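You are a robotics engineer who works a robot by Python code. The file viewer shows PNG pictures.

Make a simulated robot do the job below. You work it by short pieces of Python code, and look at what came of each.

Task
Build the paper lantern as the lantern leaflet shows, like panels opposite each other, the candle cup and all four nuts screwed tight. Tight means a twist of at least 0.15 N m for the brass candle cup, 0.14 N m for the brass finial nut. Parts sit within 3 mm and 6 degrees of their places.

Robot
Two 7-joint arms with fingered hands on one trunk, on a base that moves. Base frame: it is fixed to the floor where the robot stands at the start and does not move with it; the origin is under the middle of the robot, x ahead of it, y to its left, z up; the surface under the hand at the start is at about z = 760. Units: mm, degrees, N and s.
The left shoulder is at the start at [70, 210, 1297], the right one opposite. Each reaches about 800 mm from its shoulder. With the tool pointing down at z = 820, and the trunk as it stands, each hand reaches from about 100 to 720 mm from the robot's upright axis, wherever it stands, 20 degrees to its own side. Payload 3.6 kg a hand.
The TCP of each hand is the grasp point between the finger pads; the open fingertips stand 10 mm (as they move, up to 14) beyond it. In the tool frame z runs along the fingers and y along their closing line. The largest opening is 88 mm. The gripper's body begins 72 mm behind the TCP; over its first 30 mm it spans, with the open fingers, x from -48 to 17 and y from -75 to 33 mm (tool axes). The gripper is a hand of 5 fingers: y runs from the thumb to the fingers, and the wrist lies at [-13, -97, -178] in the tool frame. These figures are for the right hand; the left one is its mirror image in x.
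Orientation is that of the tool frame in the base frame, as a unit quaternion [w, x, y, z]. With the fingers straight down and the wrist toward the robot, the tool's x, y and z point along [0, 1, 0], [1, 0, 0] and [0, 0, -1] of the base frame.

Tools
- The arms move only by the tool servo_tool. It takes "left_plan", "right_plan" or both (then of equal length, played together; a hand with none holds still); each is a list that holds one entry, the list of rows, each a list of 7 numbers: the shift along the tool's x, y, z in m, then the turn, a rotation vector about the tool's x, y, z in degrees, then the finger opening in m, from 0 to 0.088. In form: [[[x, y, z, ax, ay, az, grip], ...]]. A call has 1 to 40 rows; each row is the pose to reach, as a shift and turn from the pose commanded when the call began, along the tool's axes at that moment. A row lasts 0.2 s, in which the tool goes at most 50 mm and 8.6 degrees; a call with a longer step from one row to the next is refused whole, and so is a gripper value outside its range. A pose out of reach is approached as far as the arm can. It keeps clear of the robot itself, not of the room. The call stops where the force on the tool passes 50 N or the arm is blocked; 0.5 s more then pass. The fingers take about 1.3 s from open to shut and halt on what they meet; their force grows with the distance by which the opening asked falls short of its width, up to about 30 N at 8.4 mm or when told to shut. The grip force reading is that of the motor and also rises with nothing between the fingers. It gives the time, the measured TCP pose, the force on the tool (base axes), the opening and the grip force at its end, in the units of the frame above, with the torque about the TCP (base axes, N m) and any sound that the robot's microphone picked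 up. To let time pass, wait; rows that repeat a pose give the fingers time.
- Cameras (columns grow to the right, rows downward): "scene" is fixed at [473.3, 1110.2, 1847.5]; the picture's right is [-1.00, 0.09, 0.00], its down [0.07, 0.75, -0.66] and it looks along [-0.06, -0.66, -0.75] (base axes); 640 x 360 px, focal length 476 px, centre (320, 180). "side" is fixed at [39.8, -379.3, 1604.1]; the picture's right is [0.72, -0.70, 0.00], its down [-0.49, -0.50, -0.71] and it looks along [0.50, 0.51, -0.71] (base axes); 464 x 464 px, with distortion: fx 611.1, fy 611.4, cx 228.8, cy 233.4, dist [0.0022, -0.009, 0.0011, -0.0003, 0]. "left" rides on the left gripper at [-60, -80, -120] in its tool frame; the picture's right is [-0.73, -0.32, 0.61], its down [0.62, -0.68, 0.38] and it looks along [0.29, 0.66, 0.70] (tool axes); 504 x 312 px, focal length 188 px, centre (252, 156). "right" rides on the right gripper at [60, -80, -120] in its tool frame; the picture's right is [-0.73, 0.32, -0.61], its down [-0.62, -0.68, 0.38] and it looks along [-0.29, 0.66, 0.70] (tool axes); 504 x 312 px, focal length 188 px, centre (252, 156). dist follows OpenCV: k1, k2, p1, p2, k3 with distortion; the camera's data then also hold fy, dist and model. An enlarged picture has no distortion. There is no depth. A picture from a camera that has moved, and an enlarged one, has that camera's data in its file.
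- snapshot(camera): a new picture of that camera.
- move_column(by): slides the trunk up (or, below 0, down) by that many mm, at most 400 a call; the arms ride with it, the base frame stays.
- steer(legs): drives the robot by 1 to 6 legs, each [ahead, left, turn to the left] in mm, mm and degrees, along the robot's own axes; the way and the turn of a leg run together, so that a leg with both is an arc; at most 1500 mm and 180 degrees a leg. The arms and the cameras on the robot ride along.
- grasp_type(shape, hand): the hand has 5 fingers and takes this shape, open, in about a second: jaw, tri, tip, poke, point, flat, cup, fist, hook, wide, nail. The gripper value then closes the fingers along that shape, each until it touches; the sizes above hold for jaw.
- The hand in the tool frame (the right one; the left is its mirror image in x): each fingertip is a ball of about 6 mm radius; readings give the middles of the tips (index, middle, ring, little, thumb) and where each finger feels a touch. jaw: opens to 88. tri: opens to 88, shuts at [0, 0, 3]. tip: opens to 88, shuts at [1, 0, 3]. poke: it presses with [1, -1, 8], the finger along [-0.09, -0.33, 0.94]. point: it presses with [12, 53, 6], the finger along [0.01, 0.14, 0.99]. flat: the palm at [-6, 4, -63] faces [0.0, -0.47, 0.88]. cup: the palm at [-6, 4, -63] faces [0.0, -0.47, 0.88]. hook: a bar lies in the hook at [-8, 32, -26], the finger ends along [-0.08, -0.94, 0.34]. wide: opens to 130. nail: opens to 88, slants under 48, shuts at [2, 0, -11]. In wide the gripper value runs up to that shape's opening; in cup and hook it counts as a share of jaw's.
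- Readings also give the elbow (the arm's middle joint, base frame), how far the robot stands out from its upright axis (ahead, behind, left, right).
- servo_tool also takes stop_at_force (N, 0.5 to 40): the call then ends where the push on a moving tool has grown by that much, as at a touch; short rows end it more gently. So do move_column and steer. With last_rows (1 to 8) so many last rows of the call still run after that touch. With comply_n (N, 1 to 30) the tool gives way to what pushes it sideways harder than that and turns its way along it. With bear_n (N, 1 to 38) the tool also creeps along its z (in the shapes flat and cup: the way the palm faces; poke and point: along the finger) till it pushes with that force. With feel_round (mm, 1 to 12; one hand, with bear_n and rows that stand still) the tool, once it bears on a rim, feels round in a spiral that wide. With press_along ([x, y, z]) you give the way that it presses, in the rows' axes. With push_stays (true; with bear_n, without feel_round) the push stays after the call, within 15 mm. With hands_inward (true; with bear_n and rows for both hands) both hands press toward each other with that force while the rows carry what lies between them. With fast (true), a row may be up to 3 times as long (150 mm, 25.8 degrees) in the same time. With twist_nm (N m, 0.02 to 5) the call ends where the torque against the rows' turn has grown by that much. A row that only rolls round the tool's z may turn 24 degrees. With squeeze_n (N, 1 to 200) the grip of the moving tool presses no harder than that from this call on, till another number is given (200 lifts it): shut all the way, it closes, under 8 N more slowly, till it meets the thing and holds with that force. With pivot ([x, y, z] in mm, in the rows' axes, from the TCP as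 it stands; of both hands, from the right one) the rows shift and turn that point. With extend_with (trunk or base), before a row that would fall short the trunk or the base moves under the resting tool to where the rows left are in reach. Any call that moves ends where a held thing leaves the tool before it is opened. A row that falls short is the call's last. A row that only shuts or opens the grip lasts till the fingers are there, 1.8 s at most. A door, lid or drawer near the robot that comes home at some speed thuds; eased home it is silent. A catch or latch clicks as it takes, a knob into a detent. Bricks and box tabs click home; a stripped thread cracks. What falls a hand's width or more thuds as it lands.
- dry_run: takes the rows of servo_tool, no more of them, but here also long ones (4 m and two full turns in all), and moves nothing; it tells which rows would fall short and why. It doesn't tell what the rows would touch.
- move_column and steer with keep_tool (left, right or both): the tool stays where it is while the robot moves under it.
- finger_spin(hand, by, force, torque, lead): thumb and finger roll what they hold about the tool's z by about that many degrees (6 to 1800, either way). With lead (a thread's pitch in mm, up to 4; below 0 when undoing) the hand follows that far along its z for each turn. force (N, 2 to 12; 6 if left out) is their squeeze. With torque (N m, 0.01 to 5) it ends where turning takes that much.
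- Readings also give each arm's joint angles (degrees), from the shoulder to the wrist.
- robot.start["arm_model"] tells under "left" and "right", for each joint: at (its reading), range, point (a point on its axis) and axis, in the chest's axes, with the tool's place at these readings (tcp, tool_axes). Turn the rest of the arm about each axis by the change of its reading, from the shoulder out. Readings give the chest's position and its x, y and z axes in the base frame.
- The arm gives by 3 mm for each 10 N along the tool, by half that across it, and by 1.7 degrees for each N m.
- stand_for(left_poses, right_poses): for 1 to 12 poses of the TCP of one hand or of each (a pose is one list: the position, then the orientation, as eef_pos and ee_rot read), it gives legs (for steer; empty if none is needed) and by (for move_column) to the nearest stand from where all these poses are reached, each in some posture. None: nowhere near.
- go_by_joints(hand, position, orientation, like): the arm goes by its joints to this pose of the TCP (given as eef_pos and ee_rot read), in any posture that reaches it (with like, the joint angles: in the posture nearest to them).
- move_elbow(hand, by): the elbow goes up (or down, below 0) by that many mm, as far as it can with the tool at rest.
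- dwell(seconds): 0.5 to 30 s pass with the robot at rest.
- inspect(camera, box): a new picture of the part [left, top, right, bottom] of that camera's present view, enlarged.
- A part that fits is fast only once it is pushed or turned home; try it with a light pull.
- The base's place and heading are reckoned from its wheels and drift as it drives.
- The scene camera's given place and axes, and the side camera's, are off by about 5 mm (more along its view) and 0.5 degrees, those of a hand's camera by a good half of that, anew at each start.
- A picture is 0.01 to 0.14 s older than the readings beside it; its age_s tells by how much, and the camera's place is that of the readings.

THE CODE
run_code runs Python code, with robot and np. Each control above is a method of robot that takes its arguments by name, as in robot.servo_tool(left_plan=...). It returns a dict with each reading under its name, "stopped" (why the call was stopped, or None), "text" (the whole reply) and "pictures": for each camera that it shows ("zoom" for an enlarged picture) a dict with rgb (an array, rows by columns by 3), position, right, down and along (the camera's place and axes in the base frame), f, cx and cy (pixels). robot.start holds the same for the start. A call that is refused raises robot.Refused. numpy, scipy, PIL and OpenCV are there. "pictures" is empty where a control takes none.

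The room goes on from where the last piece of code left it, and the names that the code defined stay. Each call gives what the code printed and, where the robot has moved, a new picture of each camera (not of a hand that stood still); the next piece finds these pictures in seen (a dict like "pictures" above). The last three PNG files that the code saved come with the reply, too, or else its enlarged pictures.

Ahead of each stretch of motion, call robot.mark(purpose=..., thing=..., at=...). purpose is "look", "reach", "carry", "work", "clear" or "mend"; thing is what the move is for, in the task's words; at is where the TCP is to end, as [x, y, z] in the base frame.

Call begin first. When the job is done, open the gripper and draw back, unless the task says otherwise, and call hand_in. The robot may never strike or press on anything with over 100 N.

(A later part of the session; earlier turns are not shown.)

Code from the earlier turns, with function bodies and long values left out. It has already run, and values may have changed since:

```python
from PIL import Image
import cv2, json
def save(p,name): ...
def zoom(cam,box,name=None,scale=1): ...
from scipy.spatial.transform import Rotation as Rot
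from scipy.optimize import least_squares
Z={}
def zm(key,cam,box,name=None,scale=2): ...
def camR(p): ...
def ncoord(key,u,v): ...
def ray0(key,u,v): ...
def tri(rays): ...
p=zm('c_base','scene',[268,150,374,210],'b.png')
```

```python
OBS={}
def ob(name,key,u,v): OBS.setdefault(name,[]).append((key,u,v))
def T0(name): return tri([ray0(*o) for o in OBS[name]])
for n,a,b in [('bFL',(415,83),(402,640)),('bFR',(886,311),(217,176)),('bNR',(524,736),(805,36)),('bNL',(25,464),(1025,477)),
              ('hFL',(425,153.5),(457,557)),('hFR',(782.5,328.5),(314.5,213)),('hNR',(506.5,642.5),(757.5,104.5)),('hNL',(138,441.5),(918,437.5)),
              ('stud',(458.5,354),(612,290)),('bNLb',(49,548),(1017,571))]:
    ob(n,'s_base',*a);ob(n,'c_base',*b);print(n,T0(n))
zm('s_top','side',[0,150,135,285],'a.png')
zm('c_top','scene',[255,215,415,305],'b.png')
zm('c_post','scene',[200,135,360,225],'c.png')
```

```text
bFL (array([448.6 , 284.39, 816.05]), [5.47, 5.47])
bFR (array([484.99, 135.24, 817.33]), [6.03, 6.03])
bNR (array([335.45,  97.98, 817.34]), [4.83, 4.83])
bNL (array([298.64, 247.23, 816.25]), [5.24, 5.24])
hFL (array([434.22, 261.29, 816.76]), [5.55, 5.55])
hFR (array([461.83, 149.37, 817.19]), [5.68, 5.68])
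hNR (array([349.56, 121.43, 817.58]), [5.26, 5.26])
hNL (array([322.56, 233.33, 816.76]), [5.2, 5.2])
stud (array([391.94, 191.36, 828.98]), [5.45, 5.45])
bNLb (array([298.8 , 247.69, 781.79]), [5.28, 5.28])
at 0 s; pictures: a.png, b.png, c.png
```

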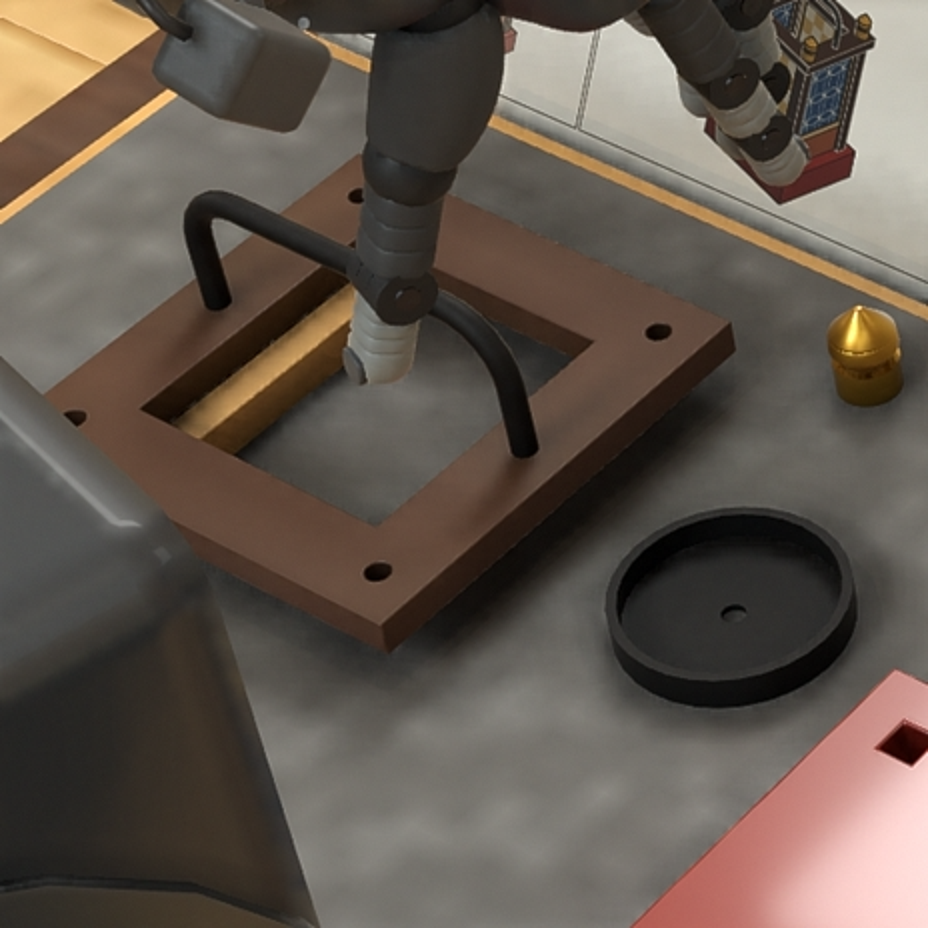

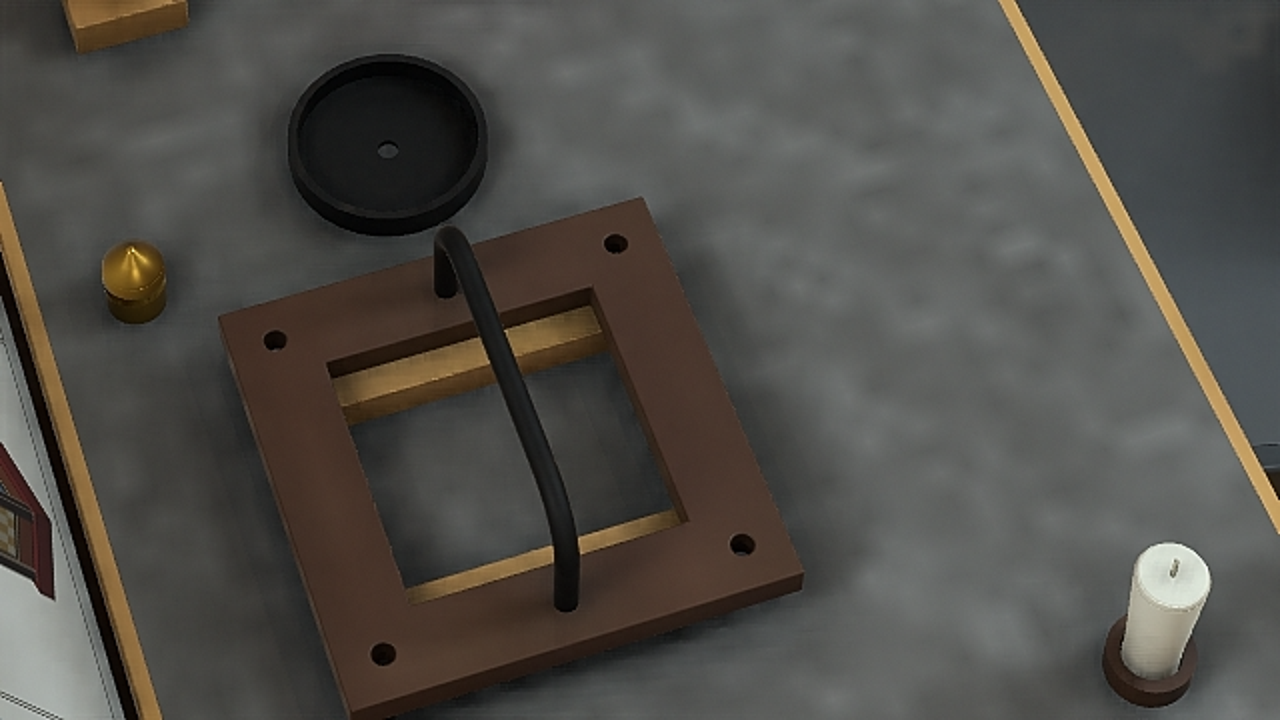

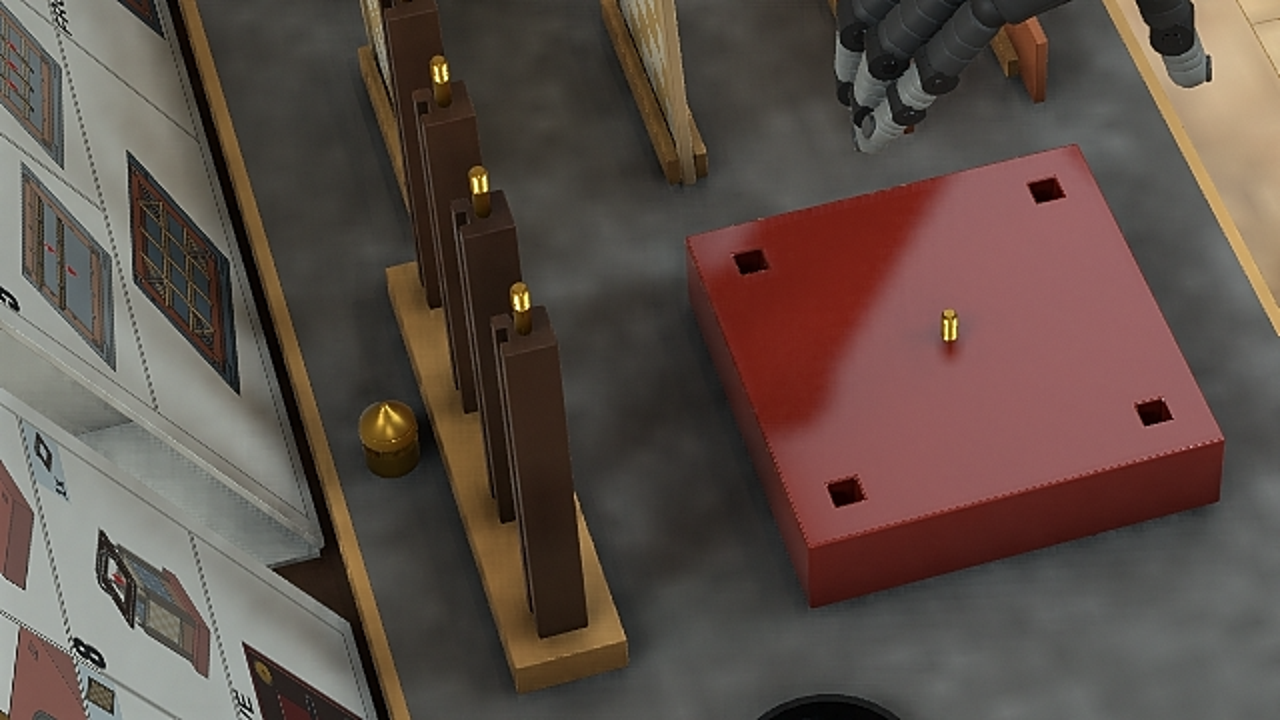

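```python
for n,a,b in [('tFR',(658,331),(275.5,340.5)),('tNR',(377.5,571.5),(616,243.5)),('tcFR',(733,321),(219,317)),('tcNR',(383,626),(643,197)),
              ('tiFR',(595,341),(326,362)),('tiNL',(139,410),(690,521)),('tiNR',(378,525),(593,287)),('dishh',(734,613),(388,149.5)),('nut1',(859,307),(132,244))]:
    ob(n,'s_top',*a);ob(n,'c_top',*b);print(n,T0(n))
zm('l_base','left',[290,120,480,280],'a.png')
zm('l_post','left',[220,30,400,190],'b.png')
zm('s_post','side',[140,150,270,280],'c.png')
```

```text
tFR (array([488.77, 449.6 , 804.29]), [5.7, 5.7])
tNR (array([376.6 , 421.66, 804.07]), [5.46, 5.46])
tcFR (array([506.8 , 438.8 , 803.72]), [5.39, 5.39])
tcNR (array([366.12, 403.67, 803.38]), [5.1, 5.1])
tiFR (array([473.24, 458.74, 804.12]), [5.55, 5.55])
tiNL (array([364.4 , 524.4 , 803.28]), [5.32, 5.32])
tiNR (array([386.24, 437.36, 803.85]), [4.91, 4.91])
dishh (array([447.75, 362.43, 781.23]), [5.72, 5.72])
nut1 (array([533.41, 412.66, 809.58]), [5.78, 5.78])
at 0 s; pictures: a.png, b.png, c.png
```

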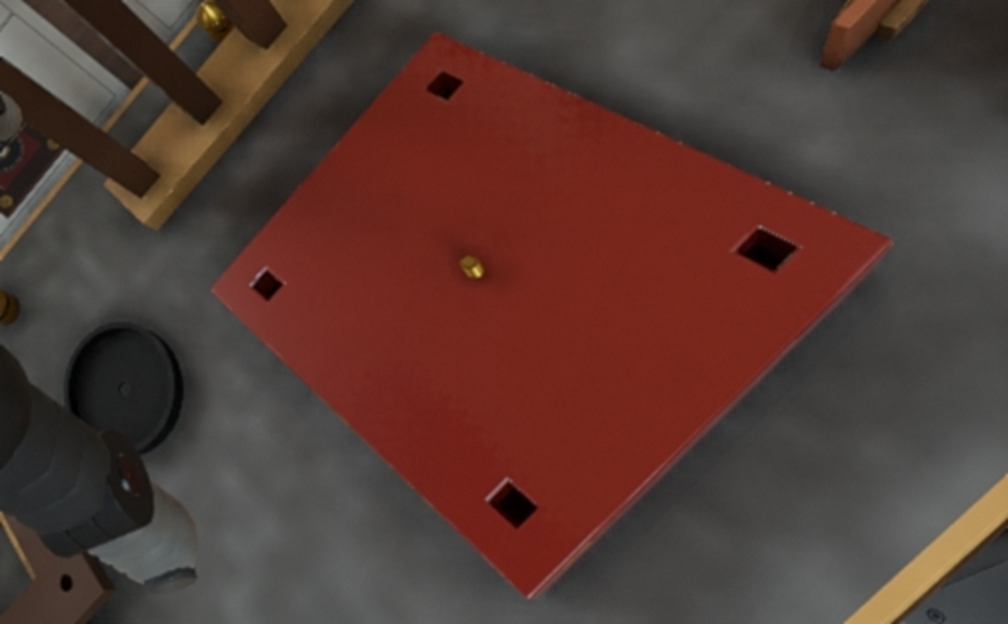

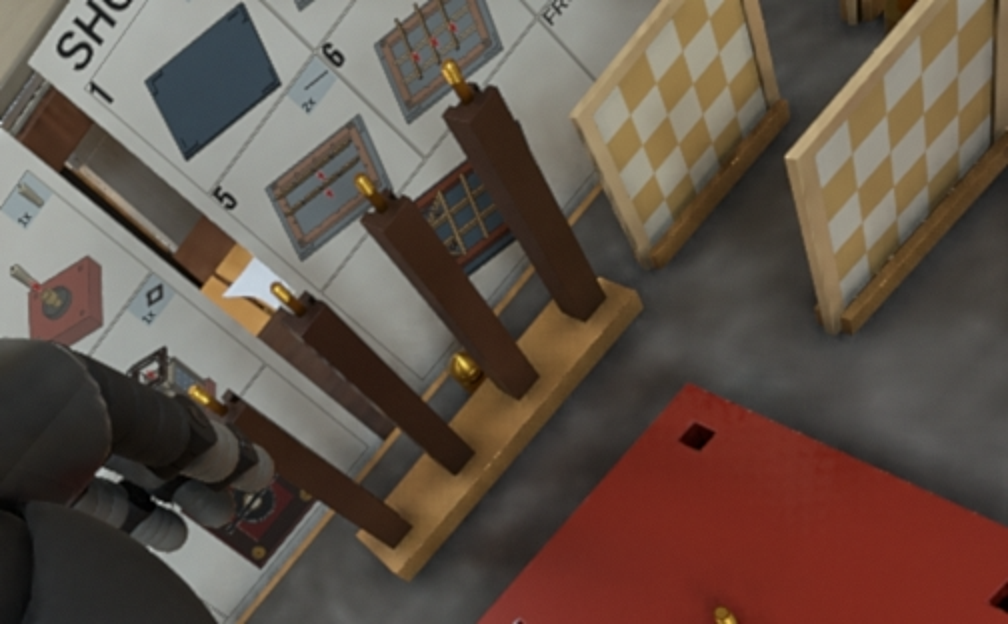

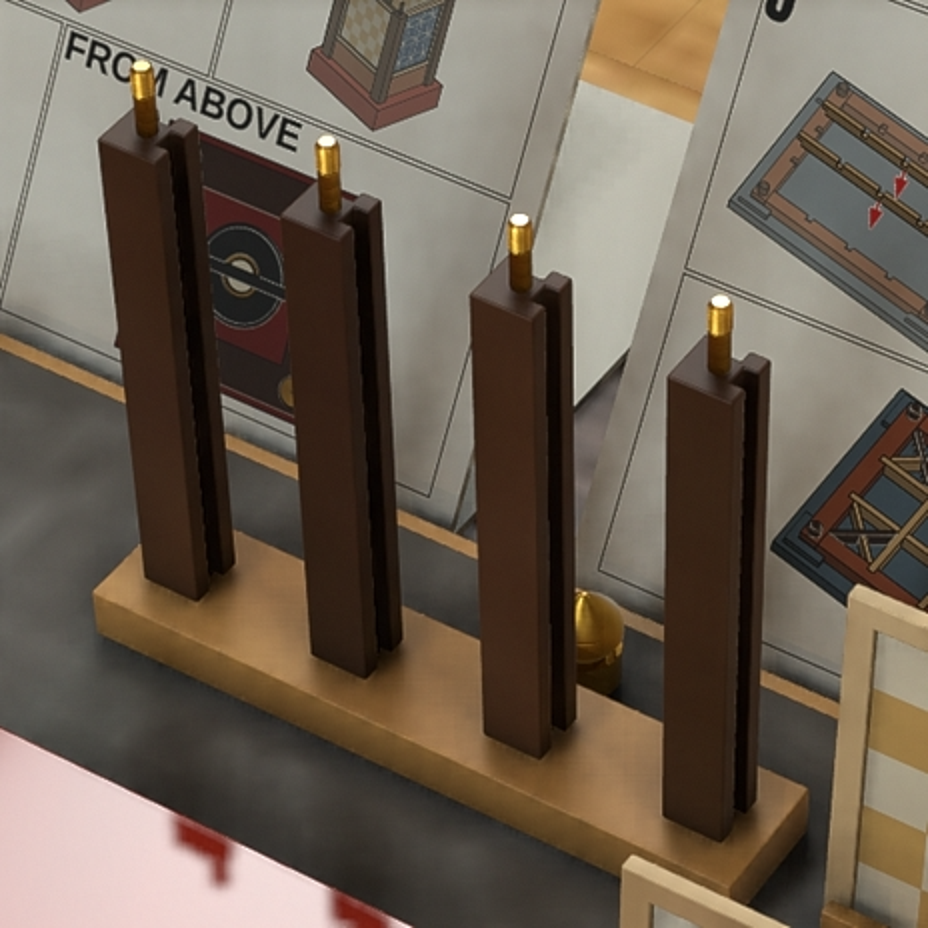

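```python
for n,a in [('bFL',(211,290)),('bFR',(437,32)),('bNR',(893,240)),('bNL',(529,599)),('hFL',(266.5,284.5)),('hFR',(445,85.5)),('hNR',(766,249)),('hNL',(512,502.5)),('stud',(468,263)),('dishh',(124,389)),('tNR',(66,582.5))]:
    ob(n,'l_base',*a)
for n,a,b,c in [('p1',(141.5,66),(519.5,287),(194,392)),('p2',(326.5,141.5),(478,171),(277,287)),('p3',(519,219),(439,60),(361,180)),('p4',(720,300.5),None,(449,66))]:
    ob(n,'s_post',*a); ob(n,'l_post',*c)
    if b: ob(n,'c_post',*b)
    print(n,T0(n))
zm('c_right','scene',[205,75,345,155],'a.png')
zm('s_right','side',[215,220,415,420],'b.png')
zm('r_right','right',[0,80,230,312],'c.png',3)
```

```text
p1 (array([535.26, 294.24, 961.89]), [2.82, 6.02, 8.34])
p2 (array([548.53, 241.97, 961.37]), [3.03, 5.73, 8.36])
p3 (array([561.67, 190.11, 961.25]), [3.09, 6.15, 8.74])
p4 (array([575.14, 141.45, 955.85]), [0.05, 0.05])
at 0 s; pictures: a.png, b.png, c.png
```

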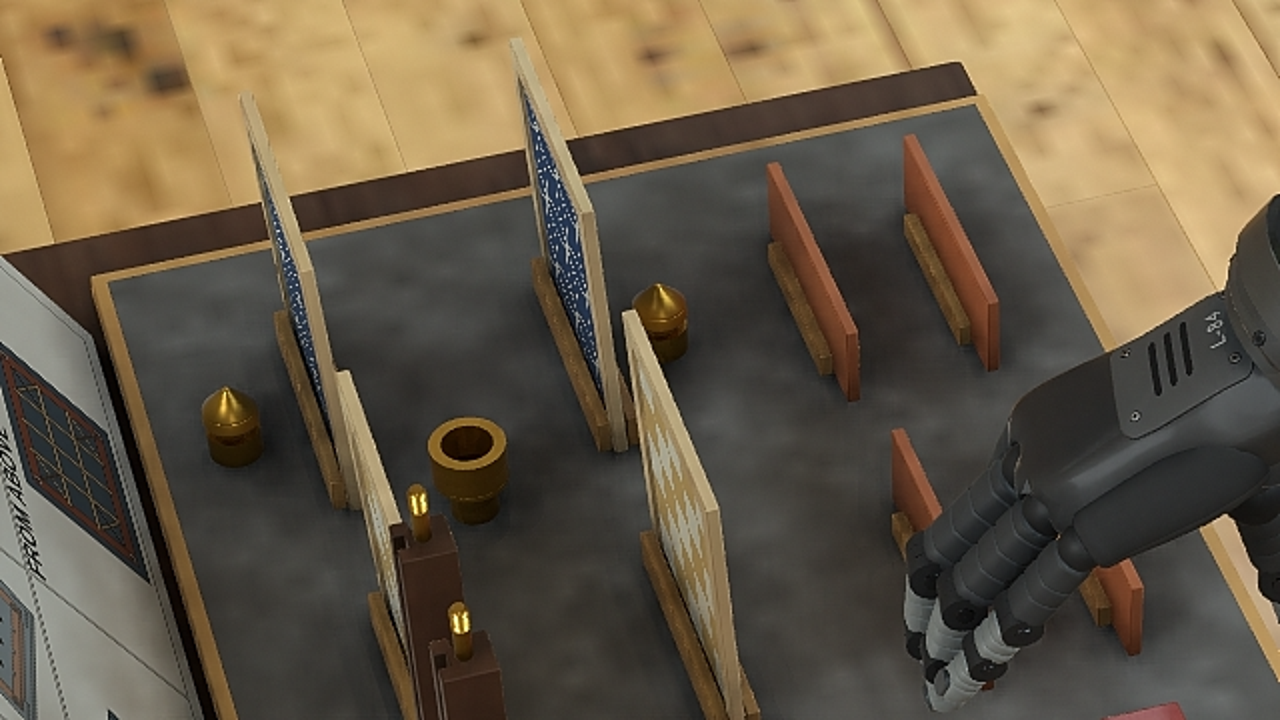

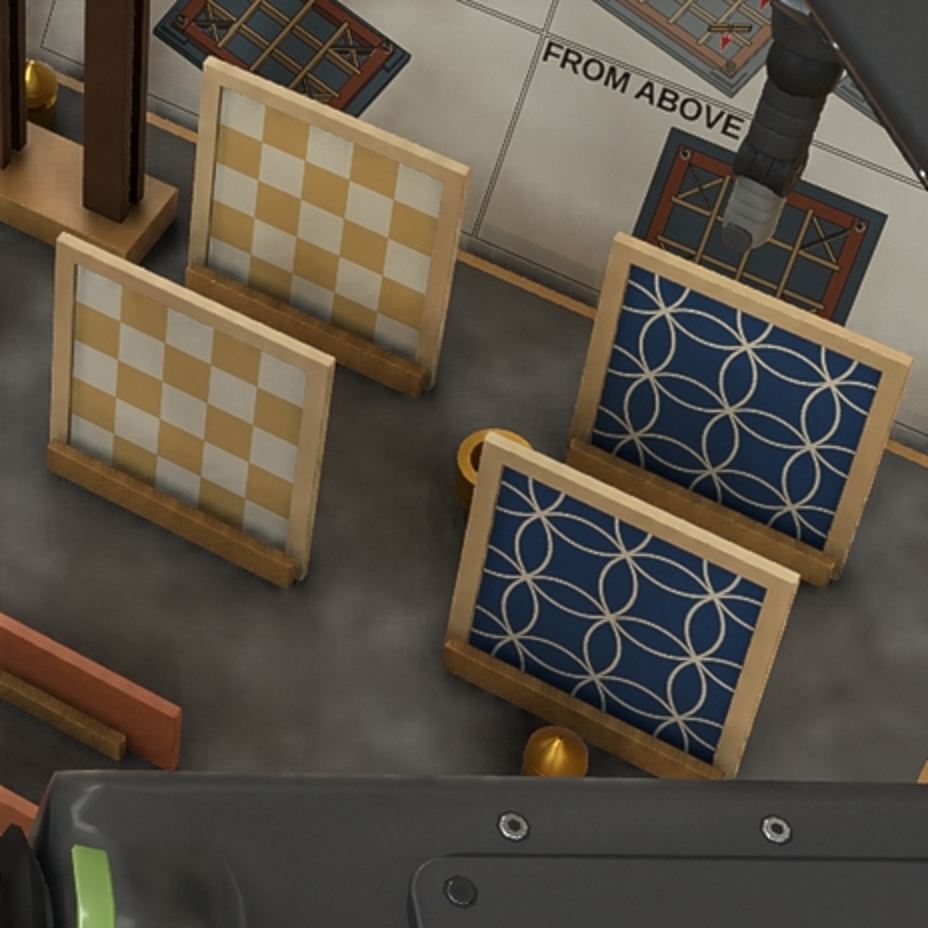

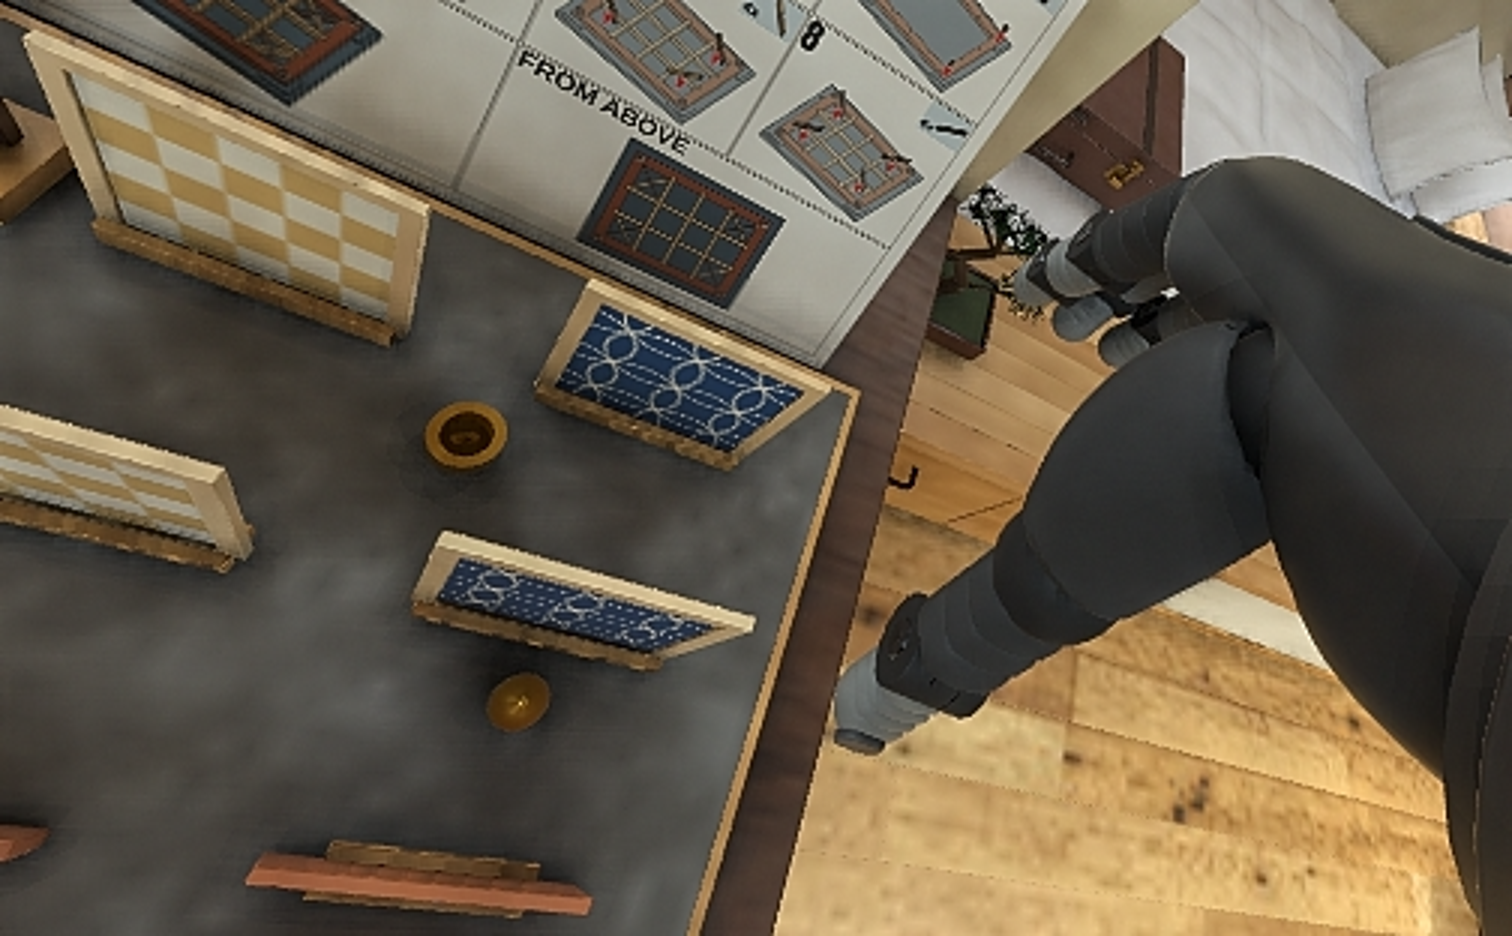

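```python
for n,s,c,r in [('Y1L',(63,235),(712,509),None),('Y1R',(332,360),(629,312),(218,470)),('Y2L',(210,59),None,(30,35)),('Y2R',(465,170),(344,372),(427,207)),
  ('B1L',(489,435),(588,213),(442,538)),('B1R',(797,579),(516,39),(753,624)),('B2L',(619,235),(307,271),(591,284)),('B2R',(910,359),(246,95),(829,386)),
  ('cup',None,(467.5,443),(467,435)),('nut3',(558,738),(659,286),(520,703)),('p4',None,(417,488),None),
  ('S1R',None,(774,164),(590,905)),('S1L',None,(852,334),(248,878)),('matFR',None,(107,281),(848,395))]:
    if s: ob(n,'s_right',*s)
    if c: ob(n,'c_right',*c)
    if r: ob(n,'r_right',*r)
ob('Y1L','l_post',791,157); ob('Y2L','l_post',575,117)
CAMS=['scene','side','left','right']
CORR={c:np.zeros(6) for c in CAMS}
def campose(p,corr=None):
    c=CORR[p['cam']] if corr is None else corr
    R=camR(p); U,_,Vt=np.linalg.svd(R); R=U@Vt
    pos=np.array(p['position'],float)+R.T@c[:3]
    return pos,Rot.from_rotvec(np.radians(c[3:])).as_matrix()@R
def ray(key,u,v):
    pos,R=campose(Z[key]); d=R.T@ncoord(key,u,v); return pos,d/np.linalg.norm(d)
def proj(key,X,corr=None):
    p=Z[key]; pos,R=campose(p,corr); q=(np.atleast_2d(X)-pos)@R.T
    return np.c_[(q[:,0]/q[:,2]*p['f']+p['cx'])*p['scale'],(q[:,1]/q[:,2]*p['f']+p['cy'])*p['scale']]
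def onz(key,u,v,z):
    o,d=ray(key,u,v); return o+d*(z-o[2])/d[2]
def T(name): return tri([ray(*o) for o in OBS[name]])
SAMEZ=[['bFL','bFR','bNR','bNL','hFL','hFR','hNR','hNL'],['tFR','tNR','tcFR','tcNR','tiFR','tiNL','tiNR'],['p1','p2','p3','p4'],['Y1L','Y1R','Y2L','Y2R','B1L','B1R','B2L','B2R']]
KNOWN={}  # name -> (xyz, sigma xyz)
PTS={}
def bundle(verbose=True):
    names=[n for n in OBS if len(OBS[n])>=2 or n in KNOWN]
    x0=np.r_[np.concatenate([CORR[c] for c in CAMS]),np.concatenate([KNOWN[n][0] if n in KNOWN else T(n)[0] for n in names])]
    idx={n:i for i,n in enumerate(names)}
    base={k:(camR(Z[k]),np.array(Z[k]['position'],float)) for k in Z}
    def res(x,detail=False):
        C={c:x[6*i:6*i+6] for i,c in enumerate(CAMS)}; P=x[24:].reshape(-1,3); out=[];det=[]
        cp={}
        for n in names:
            for k,u,v in OBS[n]:
                if k not in cp: cp[k]=campose(Z[k],C[Z[k]['cam']])
                pos,R=cp[k]; q=R@(P[idx[n]]-pos); nc=ncoord(k,u,v)
                e=(q[:2]-nc[:2]*q[2])
                sg=0.35 if Z[k]['cam'] in('scene','side') else 0.25+q[2]*0.001
                out+=list(e/sg); det.append((n,k,e))
        for c in CAMS:
            s=np.array([5,5,8,.5,.5,.5]) if c in('scene','side') else np.array([3,3,4,.3,.3,.3])
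            out+=list(C[c]/s)
        for g in SAMEZ:
            z=np.array([P[idx[n],2] for n in g if n in idx]); out+=list((z-z.mean())/0.4)
        for n in KNOWN:
            if n in idx: out+=list((P[idx[n]]-KNOWN[n][0])/KNOWN[n][1])
        return det if detail else np.array(out)
    s=least_squares(res,x0,loss='soft_l1',f_scale=2)
    for i,c in enumerate(CAMS): CORR[c]=s.x[6*i:6*i+6].copy()
    for n in names: PTS[n]=s.x[24:].reshape(-1,3)[idx[n]].copy()
    if verbose:
        for c in CAMS: print(c,CORR[c])
        cov=np.linalg.inv(s.jac.T@s.jac); sd=np.sqrt(np.diag(cov))
        print('sd stud',sd[24:].reshape(-1,3)[idx['stud']])
        print('big res',[(n,k,np.round(e,1)) for n,k,e in res(s.x,True) if np.linalg.norm(e)>1.0])
bundle()
for n in PTS: print(n,PTS[n])
```

```text
scene [-0.07  4.    1.22  0.28 -0.26  0.42]
side [ 1.92  0.37  3.42 -0.07  0.06  0.07]
left [ 0.86 -0.84  0.7  -0.22  0.1  -0.11]
right [ 0.42 -0.12 -4.8  -0.08 -0.22  0.1 ]
sd stud [2.38 2.18 3.29]
big res [('Y2R', 'r_right', array([-0.9,  0.6]))]
bFL [447.92 290.9  809.54]
bFR [484.86 141.13 809.74]
bNR [335.11 103.74 809.75]
bNL [297.76 253.5  809.7 ]
hFL [433.73 267.68 809.89]
hFR [461.61 155.35 809.73]
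hNR [349.25 127.34 809.92]
hNL [321.88 239.51 809.88]
stud [391.51 197.62 821.85]
bNLb [297.85 253.93 775.01]
tFR [487.73 456.28 798.19]
tNR [375.46 428.24 798.15]
tcFR [505.76 445.48 797.84]
tcNR [364.98 410.19 797.74]
tiFR [472.14 465.42 798.15]
tiNL [362.95 531.04 798.04]
tiNR [385.09 443.95 798.06]
dishh [446.78 369.08 774.85]
nut1 [532.52 419.32 803.33]
p1 [536.4  297.41 957.31]
p2 [549.32 244.98 957.12]
p3 [562.16 192.81 957.18]
p4 [575.04 140.29 957.34]
Y1L [487.61  79.02 886.26]
Y1R [512.49 -20.66 886.37]
Y2L [584.   102.62 886.35]
Y2R [608.44   3.34 886.5 ]
B1L [525.4  -75.53 886.04]
B1R [ 550.02 -175.95  886.33]
B2L [622.4  -51.79 885.93]
B2R [ 647.19 -151.    886.18]
cup [574.89 -50.78 803.85]
nut3 [ 503.71 -134.37  801.97]
S1R [ 458.84 -198.33  806.21]
S1L [433.72 -97.87 805.68]
matFR [ 715.9  -187.44  773.51]
at 0 s; pictures: none, as the robot has not moved
```

```python
ST=dict(robot.start)
def qR(q): return Rot.from_quat([q[1],q[2],q[3],q[0]]).as_matrix()
def Rq(R):
    q=Rot.from_matrix(R).as_quat(); return [float(q[3]),float(q[0]),float(q[1]),float(q[2])]
def pose(h,s=None):
    s=s or ST; return np.array(s[h+'_eef_pos'],float),qR(s[h+'_ee_rot'])
def tips(h,s=None):
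    s=s or ST; p,R=pose(h,s); return p+np.array(s[h+'_fingertips'])@R.T
def fullproj(cam,X):
    p=dict(robot.start['pictures'][cam]) if cam in('scene','side') else None
    if p is None:
        p=dict(robot.snapshot(camera=cam)['pictures'][cam])
    p['cam']=cam;p['scale']=1;Z['_f']=p
    return proj('_f',X)
def look(key,cam,X,half,name=None,pts=None,lines=None,scale=2,circ=None):
    "zoom round world point X; half = half height in native px"
    u,v=fullproj(cam,X)[0]
    W,H={'scene':(640,360),'side':(464,464)}.get(cam,(504,312))
    hw=half*W/H
    u=min(max(u,hw),W-hw); v=min(max(v,half),H-half)
    p=zm(key,cam,[u-hw,v-half,u+hw,v+half],None,scale)
    if name: draw(key,name,pts,lines,circ)
    return p
def draw(key,name,pts=None,lines=None,circ=None):
    p=Z[key]; s=p['scale']
    im=cv2.resize(p['rgb'],None,fx=s,fy=s,interpolation=cv2.INTER_CUBIC)
    f=lambda q:(int(round((q[0]-.5)*16)),int(round((q[1]-.5)*16)))
    if lines is not None:
        for L in lines:
            q=proj(key,np.array(L))
            for a,b in zip(q[:-1],q[1:]): cv2.line(im,f(a),f(b),(0,255,255),1,cv2.LINE_AA,4)
    if pts is not None:
        for q in proj(key,np.array(pts)):
            cv2.line(im,f(q-[5,0]),f(q+[5,0]),(0,255,0),1,cv2.LINE_AA,4);cv2.line(im,f(q-[0,5]),f(q+[0,5]),(0,255,0),1,cv2.LINE_AA,4)
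    if circ is not None:
        pos,R=campose(p)
        for X,r in circ:
            q=proj(key,X)[0]; d=(R@(X-pos))[2]
            cv2.circle(im,f(q),int(r/d*p['f']*s*16),(255,0,255),1,cv2.LINE_AA,4)
    Image.fromarray(im).save(name)
tl=tips('left');tr=tips('right')
look('t1','scene',pose('left')[0]+[0,0,20],30,'a.png',pts=tl,circ=[(t,6) for t in tl])
look('t2','side',pose('left')[0],50,'b.png',pts=tl,circ=[(t,6) for t in tl])
look('t3','scene',pose('right')[0]+[0,0,20],30,'c.png',pts=tr,circ=[(t,6) for t in tr])
```

```text
at 0 s; pictures: a.png, b.png, c.png
```

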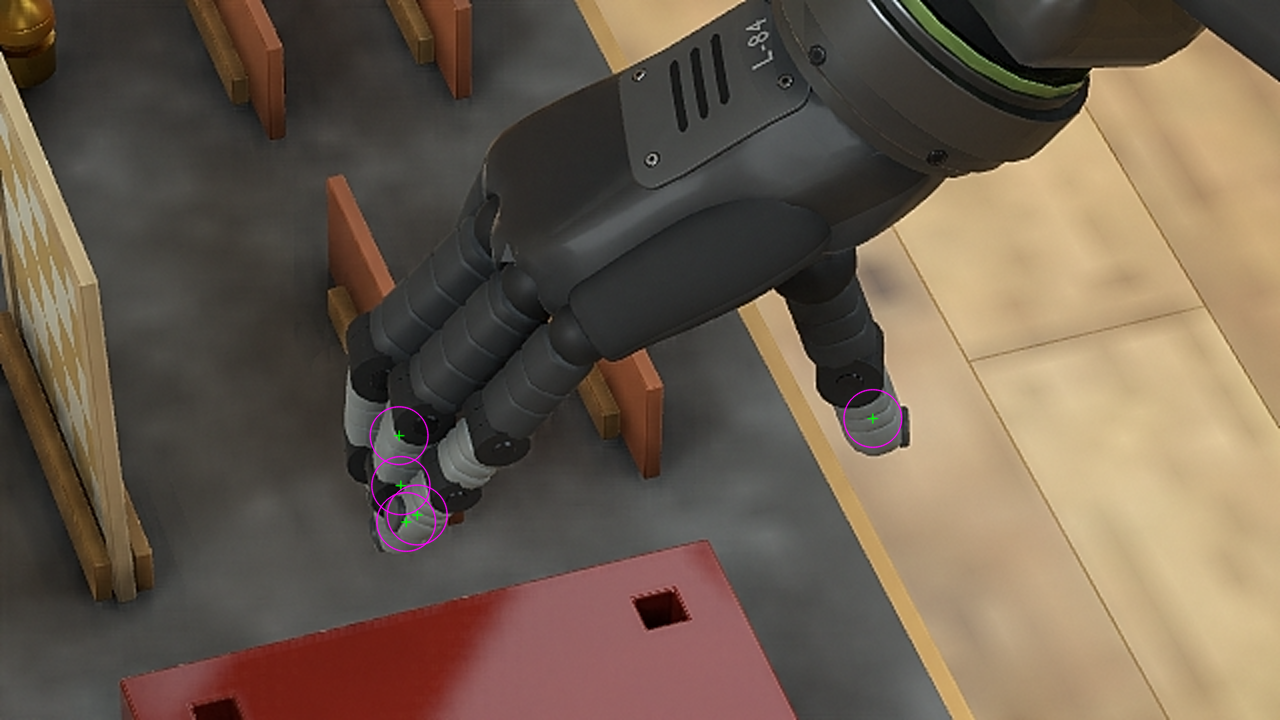

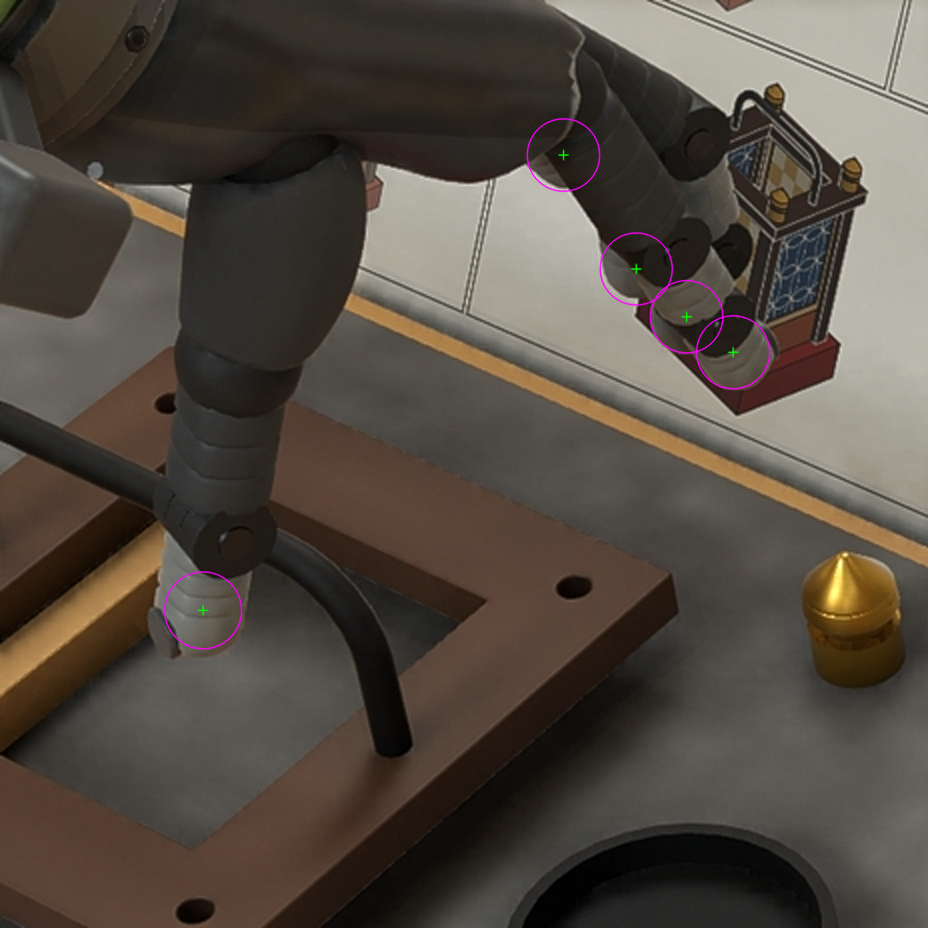

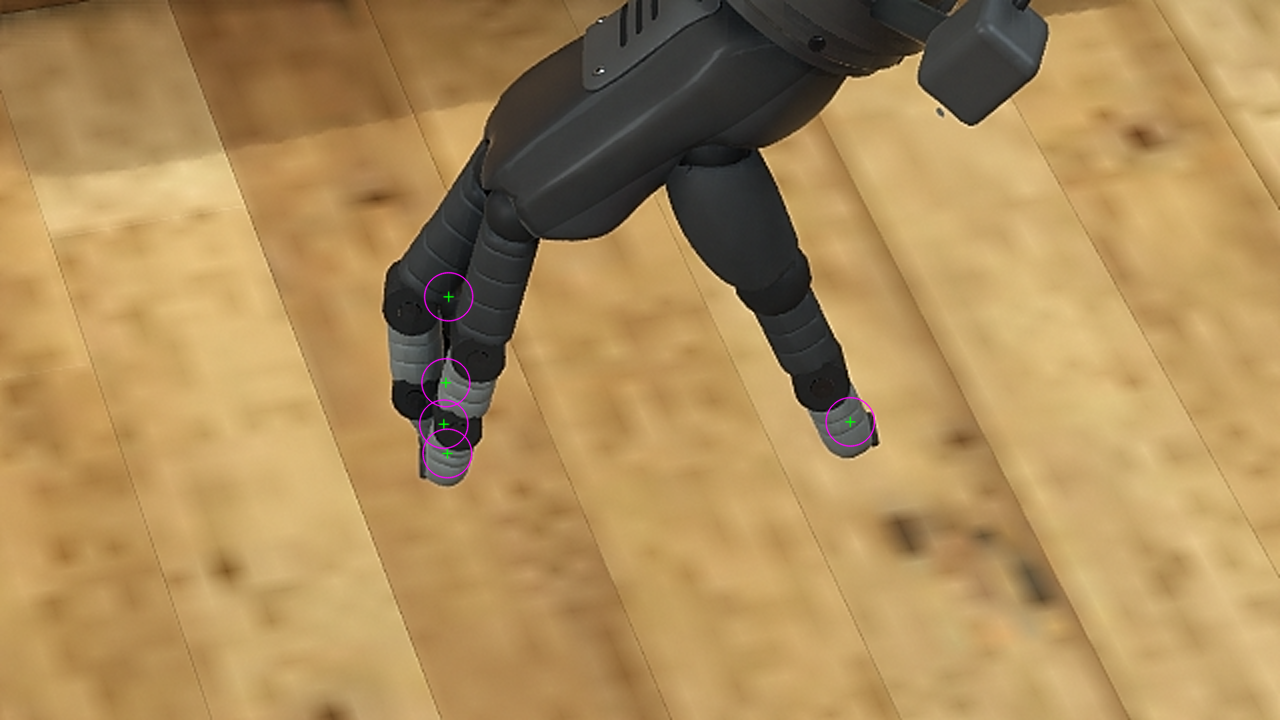

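```python
for h,k in [('left','t2'),('right','t3')]:
    p,R=pose(h); c=p+R@np.array([60 if h=='right' else -60,-80,-120]); print(h,c,robot.start['pictures'][h]['position'],proj(k,c),proj(k,robot.start['pictures'][h]['position']))
look('t4','side',tr[4],40,'a.png',pts=tr,circ=[(t,6) for t in tr])
KNOWN['Lth0']=(tl[4],np.ones(3)*.7);KNOWN['Lin0']=(tl[0],np.ones(3)*.7);KNOWN['Rth0']=(tr[4],np.ones(3)*.7);KNOWN['Rin0']=(tr[0],np.ones(3)*.7)
ob('Lth0','t1',874,425);ob('Lth0','t2',203,617);ob('Lin0','t2',735,353);ob('Rth0','t3',847,433);ob('Rin0','t3',447,461)
bundle()
for n in ['stud','bNLb','bNL','p1','cup','dishh','Lth0','Rth0']: print(n,PTS[n])
print(tl[4],tr[4])
look('t5','left',tl[4],50,'b.png',pts=tl,circ=[(t,6) for t in tl])
look('t6','right',tr[4],50,'c.png',pts=tr,circ=[(t,6) for t in tr])
```

```text
left [ 293.74  209.84 1133.4 ] [ 294.1  211.2 1133.4] [[ 72.15 249.29]] [[ 68.96 243.54]]
right [ 478.67  -92.37 1183.4 ] [ 479.8  -92.1 1181.8] [[949.84  86.66]] [[945.26  94.06]]
scene [-0.89  3.41 -0.06  0.25 -0.31  0.38]
side [ 1.41 -0.04  1.13 -0.07  0.01  0.05]
left [ 0.53 -1.41 -0.83 -0.27  0.08 -0.12]
right [ 1.86  0.17 -6.13 -0.04 -0.26  0.09]
sd stud [0.64 0.66 1.07]
big res [('Y2R', 'r_right', array([-0.9,  0.5]))]
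stud [391.14 196.83 823.19]
bNLb [297.48 253.24 776.3 ]
bNL [297.38 252.82 811.02]
p1 [536.24 296.65 958.68]
cup [574.37 -51.92 805.3 ]
dishh [446.62 368.34 776.1 ]
Lth0 [ 323.72  268.93 1012.32]
Rth0 [ 508.92 -152.18 1061.94]
[ 324.2   269.1  1012.44] [ 508.6  -152.46 1062.4 ]
at 0 s; pictures: a.png, b.png, c.png
```

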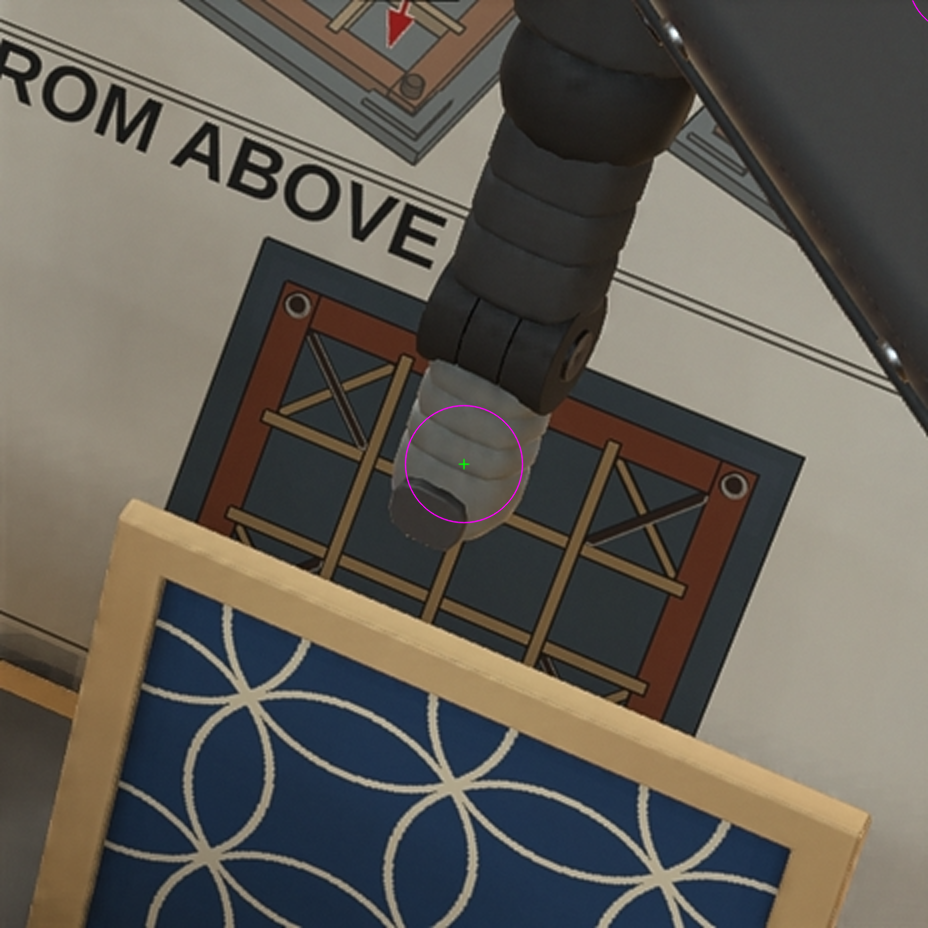

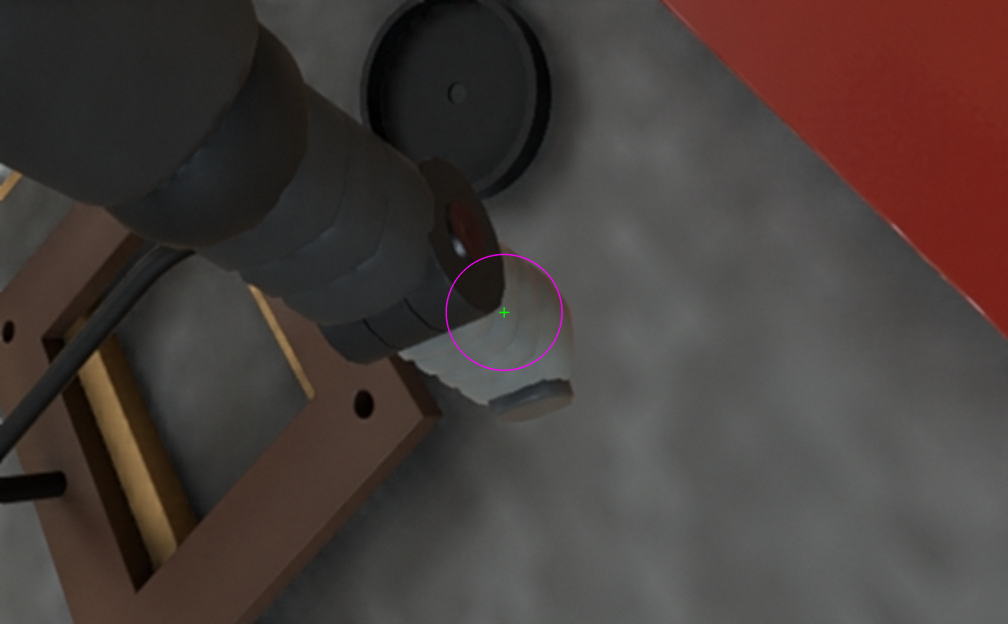

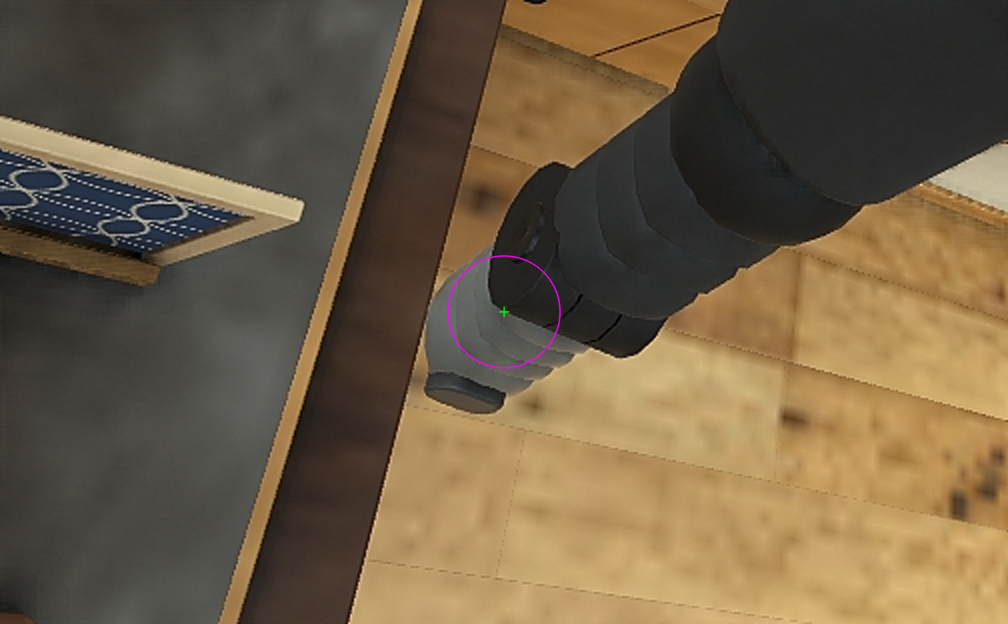

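```python
AM=robot.start['arm_model']
def rod(a,t):
    a=a/np.linalg.norm(a);K=np.array([[0,-a[2],a[1]],[a[2],0,-a[0]],[-a[1],a[0],0]]);return np.eye(3)+np.sin(t)*K+(1-np.cos(t))*K@K
def fk(h,q,chest=None,dz=0):
    m=AM[h]; R=np.eye(3);t=np.zeros(3);pts=[];ax=[]
    for i in range(7):
        p=np.array(m['point'][i]);a=np.array(m['axis'][i]); pts.append(R@p+t);ax.append(R@a)
        Ri=rod(a,np.radians(q[i]-m['at'][i])); t=t+R@(p-Ri@p); R=R@Ri
    s=chest or ST; C=np.array(s['chest axes']).T; c=np.array(s['chest position'])+[0,0,dz]
    return C@(R@np.array(m['tcp'])+t)+c, C@R@np.array(m['tool_axes']).T, np.array(pts)@C.T+c, np.array(ax)@C.T
def ik(h,P,Rt,q0,dz=0,margin=3):
    rg=np.array(AM[h]['range']); lo=rg[:,0]+margin; hi=rg[:,1]-margin; q=np.clip(np.array(q0,float),lo,hi)
    for it in range(60):
        p,R,pts,ax=fk(h,q,dz=dz)
        e=np.r_[(P-p)/300,Rot.from_matrix(Rt@R.T).as_rotvec()]
        if np.linalg.norm(e)<1e-3: break
        J=np.r_[np.cross(ax,p-pts).T/300,ax.T]
        free=np.ones(7,bool)
        for _ in range(3):
            Jf=J*free; dq=Jf.T@np.linalg.solve(Jf@Jf.T+1e-3*np.eye(6),e)
            blk=((q<=lo+1e-6)&(dq<0))|((q>=hi-1e-6)&(dq>0))
            if not blk.any(): break
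            free&=~blk
        dq*=min(1,0.4/max(1e-9,abs(dq).max())); q=np.clip(q+np.degrees(dq),lo,hi)
    return q,np.linalg.norm(e)
TH=13.9
U=np.array([np.cos(np.radians(TH)),np.sin(np.radians(TH)),0]);V=np.array([-U[1],U[0],0]);K=np.array([0,0,1.])
RD=np.array([[0,1,0],[1,0,0],[0,0,-1.]])
def Rdown(yaw): return rod(K,np.radians(yaw))@RD   # yaw in base frame
def uv(X): return np.array([X@U,X@V,X[2]])
def xyz(u,v,z): return u*U+v*V+z*K
def yawrange(h,P,dz=0):
    out=[]
    for sg in(-1,1):
        q,e=ik(h,P,Rdown(TH+(-30 if h=='left' else 30)),ST[h+'_joint angles'],dz); last=None
        y0=-30 if h=='left' else 30
        for y in range(y0,sg*230,sg*10):
            q,e=ik(h,P,Rdown(TH+y),q,dz)
            if e>3e-3: break
            last=y
        out.append(last)
    return out
for dz in (0,100):
  for n,P in [('NL',PTS['hNL']+[0,0,125]),('FL',PTS['hFL']+[0,0,125]),('FR',PTS['hFR']+[0,0,125]),('NR',PTS['hNR']+[0,0,125]),('p1',PTS['p1']-[0,0,30]),('p4',PTS['p4']-[0,0,30]),('cup',PTS['cup']),('stud',PTS['stud'])]:
    print(dz,n,'L',yawrange('left',P,dz),'R',yawrange('right',P,dz))
look('a1','side',PTS['p4']-[0,0,20],14,'a.png')
look('a2','scene',PTS['p1']-[0,0,20],12,'b.png')
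look('a3','scene',PTS['cup']+[15,0,-10],20,'c.png')
```

```text
0 NL L [None, None] R [20, 130]
0 FL L [-200, 70] R [20, 80]
0 FR L [-200, 70] R [-30, 120]
0 NR L [-220, -20] R [-10, 170]
0 p1 L [-130, 90] R [None, None]
0 p4 L [-130, 70] R [-30, 70]
0 cup L [-80, 10] R [-70, 70]
0 stud L [-220, 50] R [-10, 110]
100 NL L [-220, 50] R [10, 110]
100 FL L [-210, 60] R [None, None]
100 FR L [-210, 40] R [-30, 100]
100 NR L [-220, 40] R [-20, 160]
100 p1 L [-110, 120] R [None, None]
100 p4 L [-100, 50] R [0, 30]
100 cup L [None, None] R [None, None]
100 stud L [-220, 70] R [10, 70]
at 0 s; pictures: a.png, b.png, c.png
```

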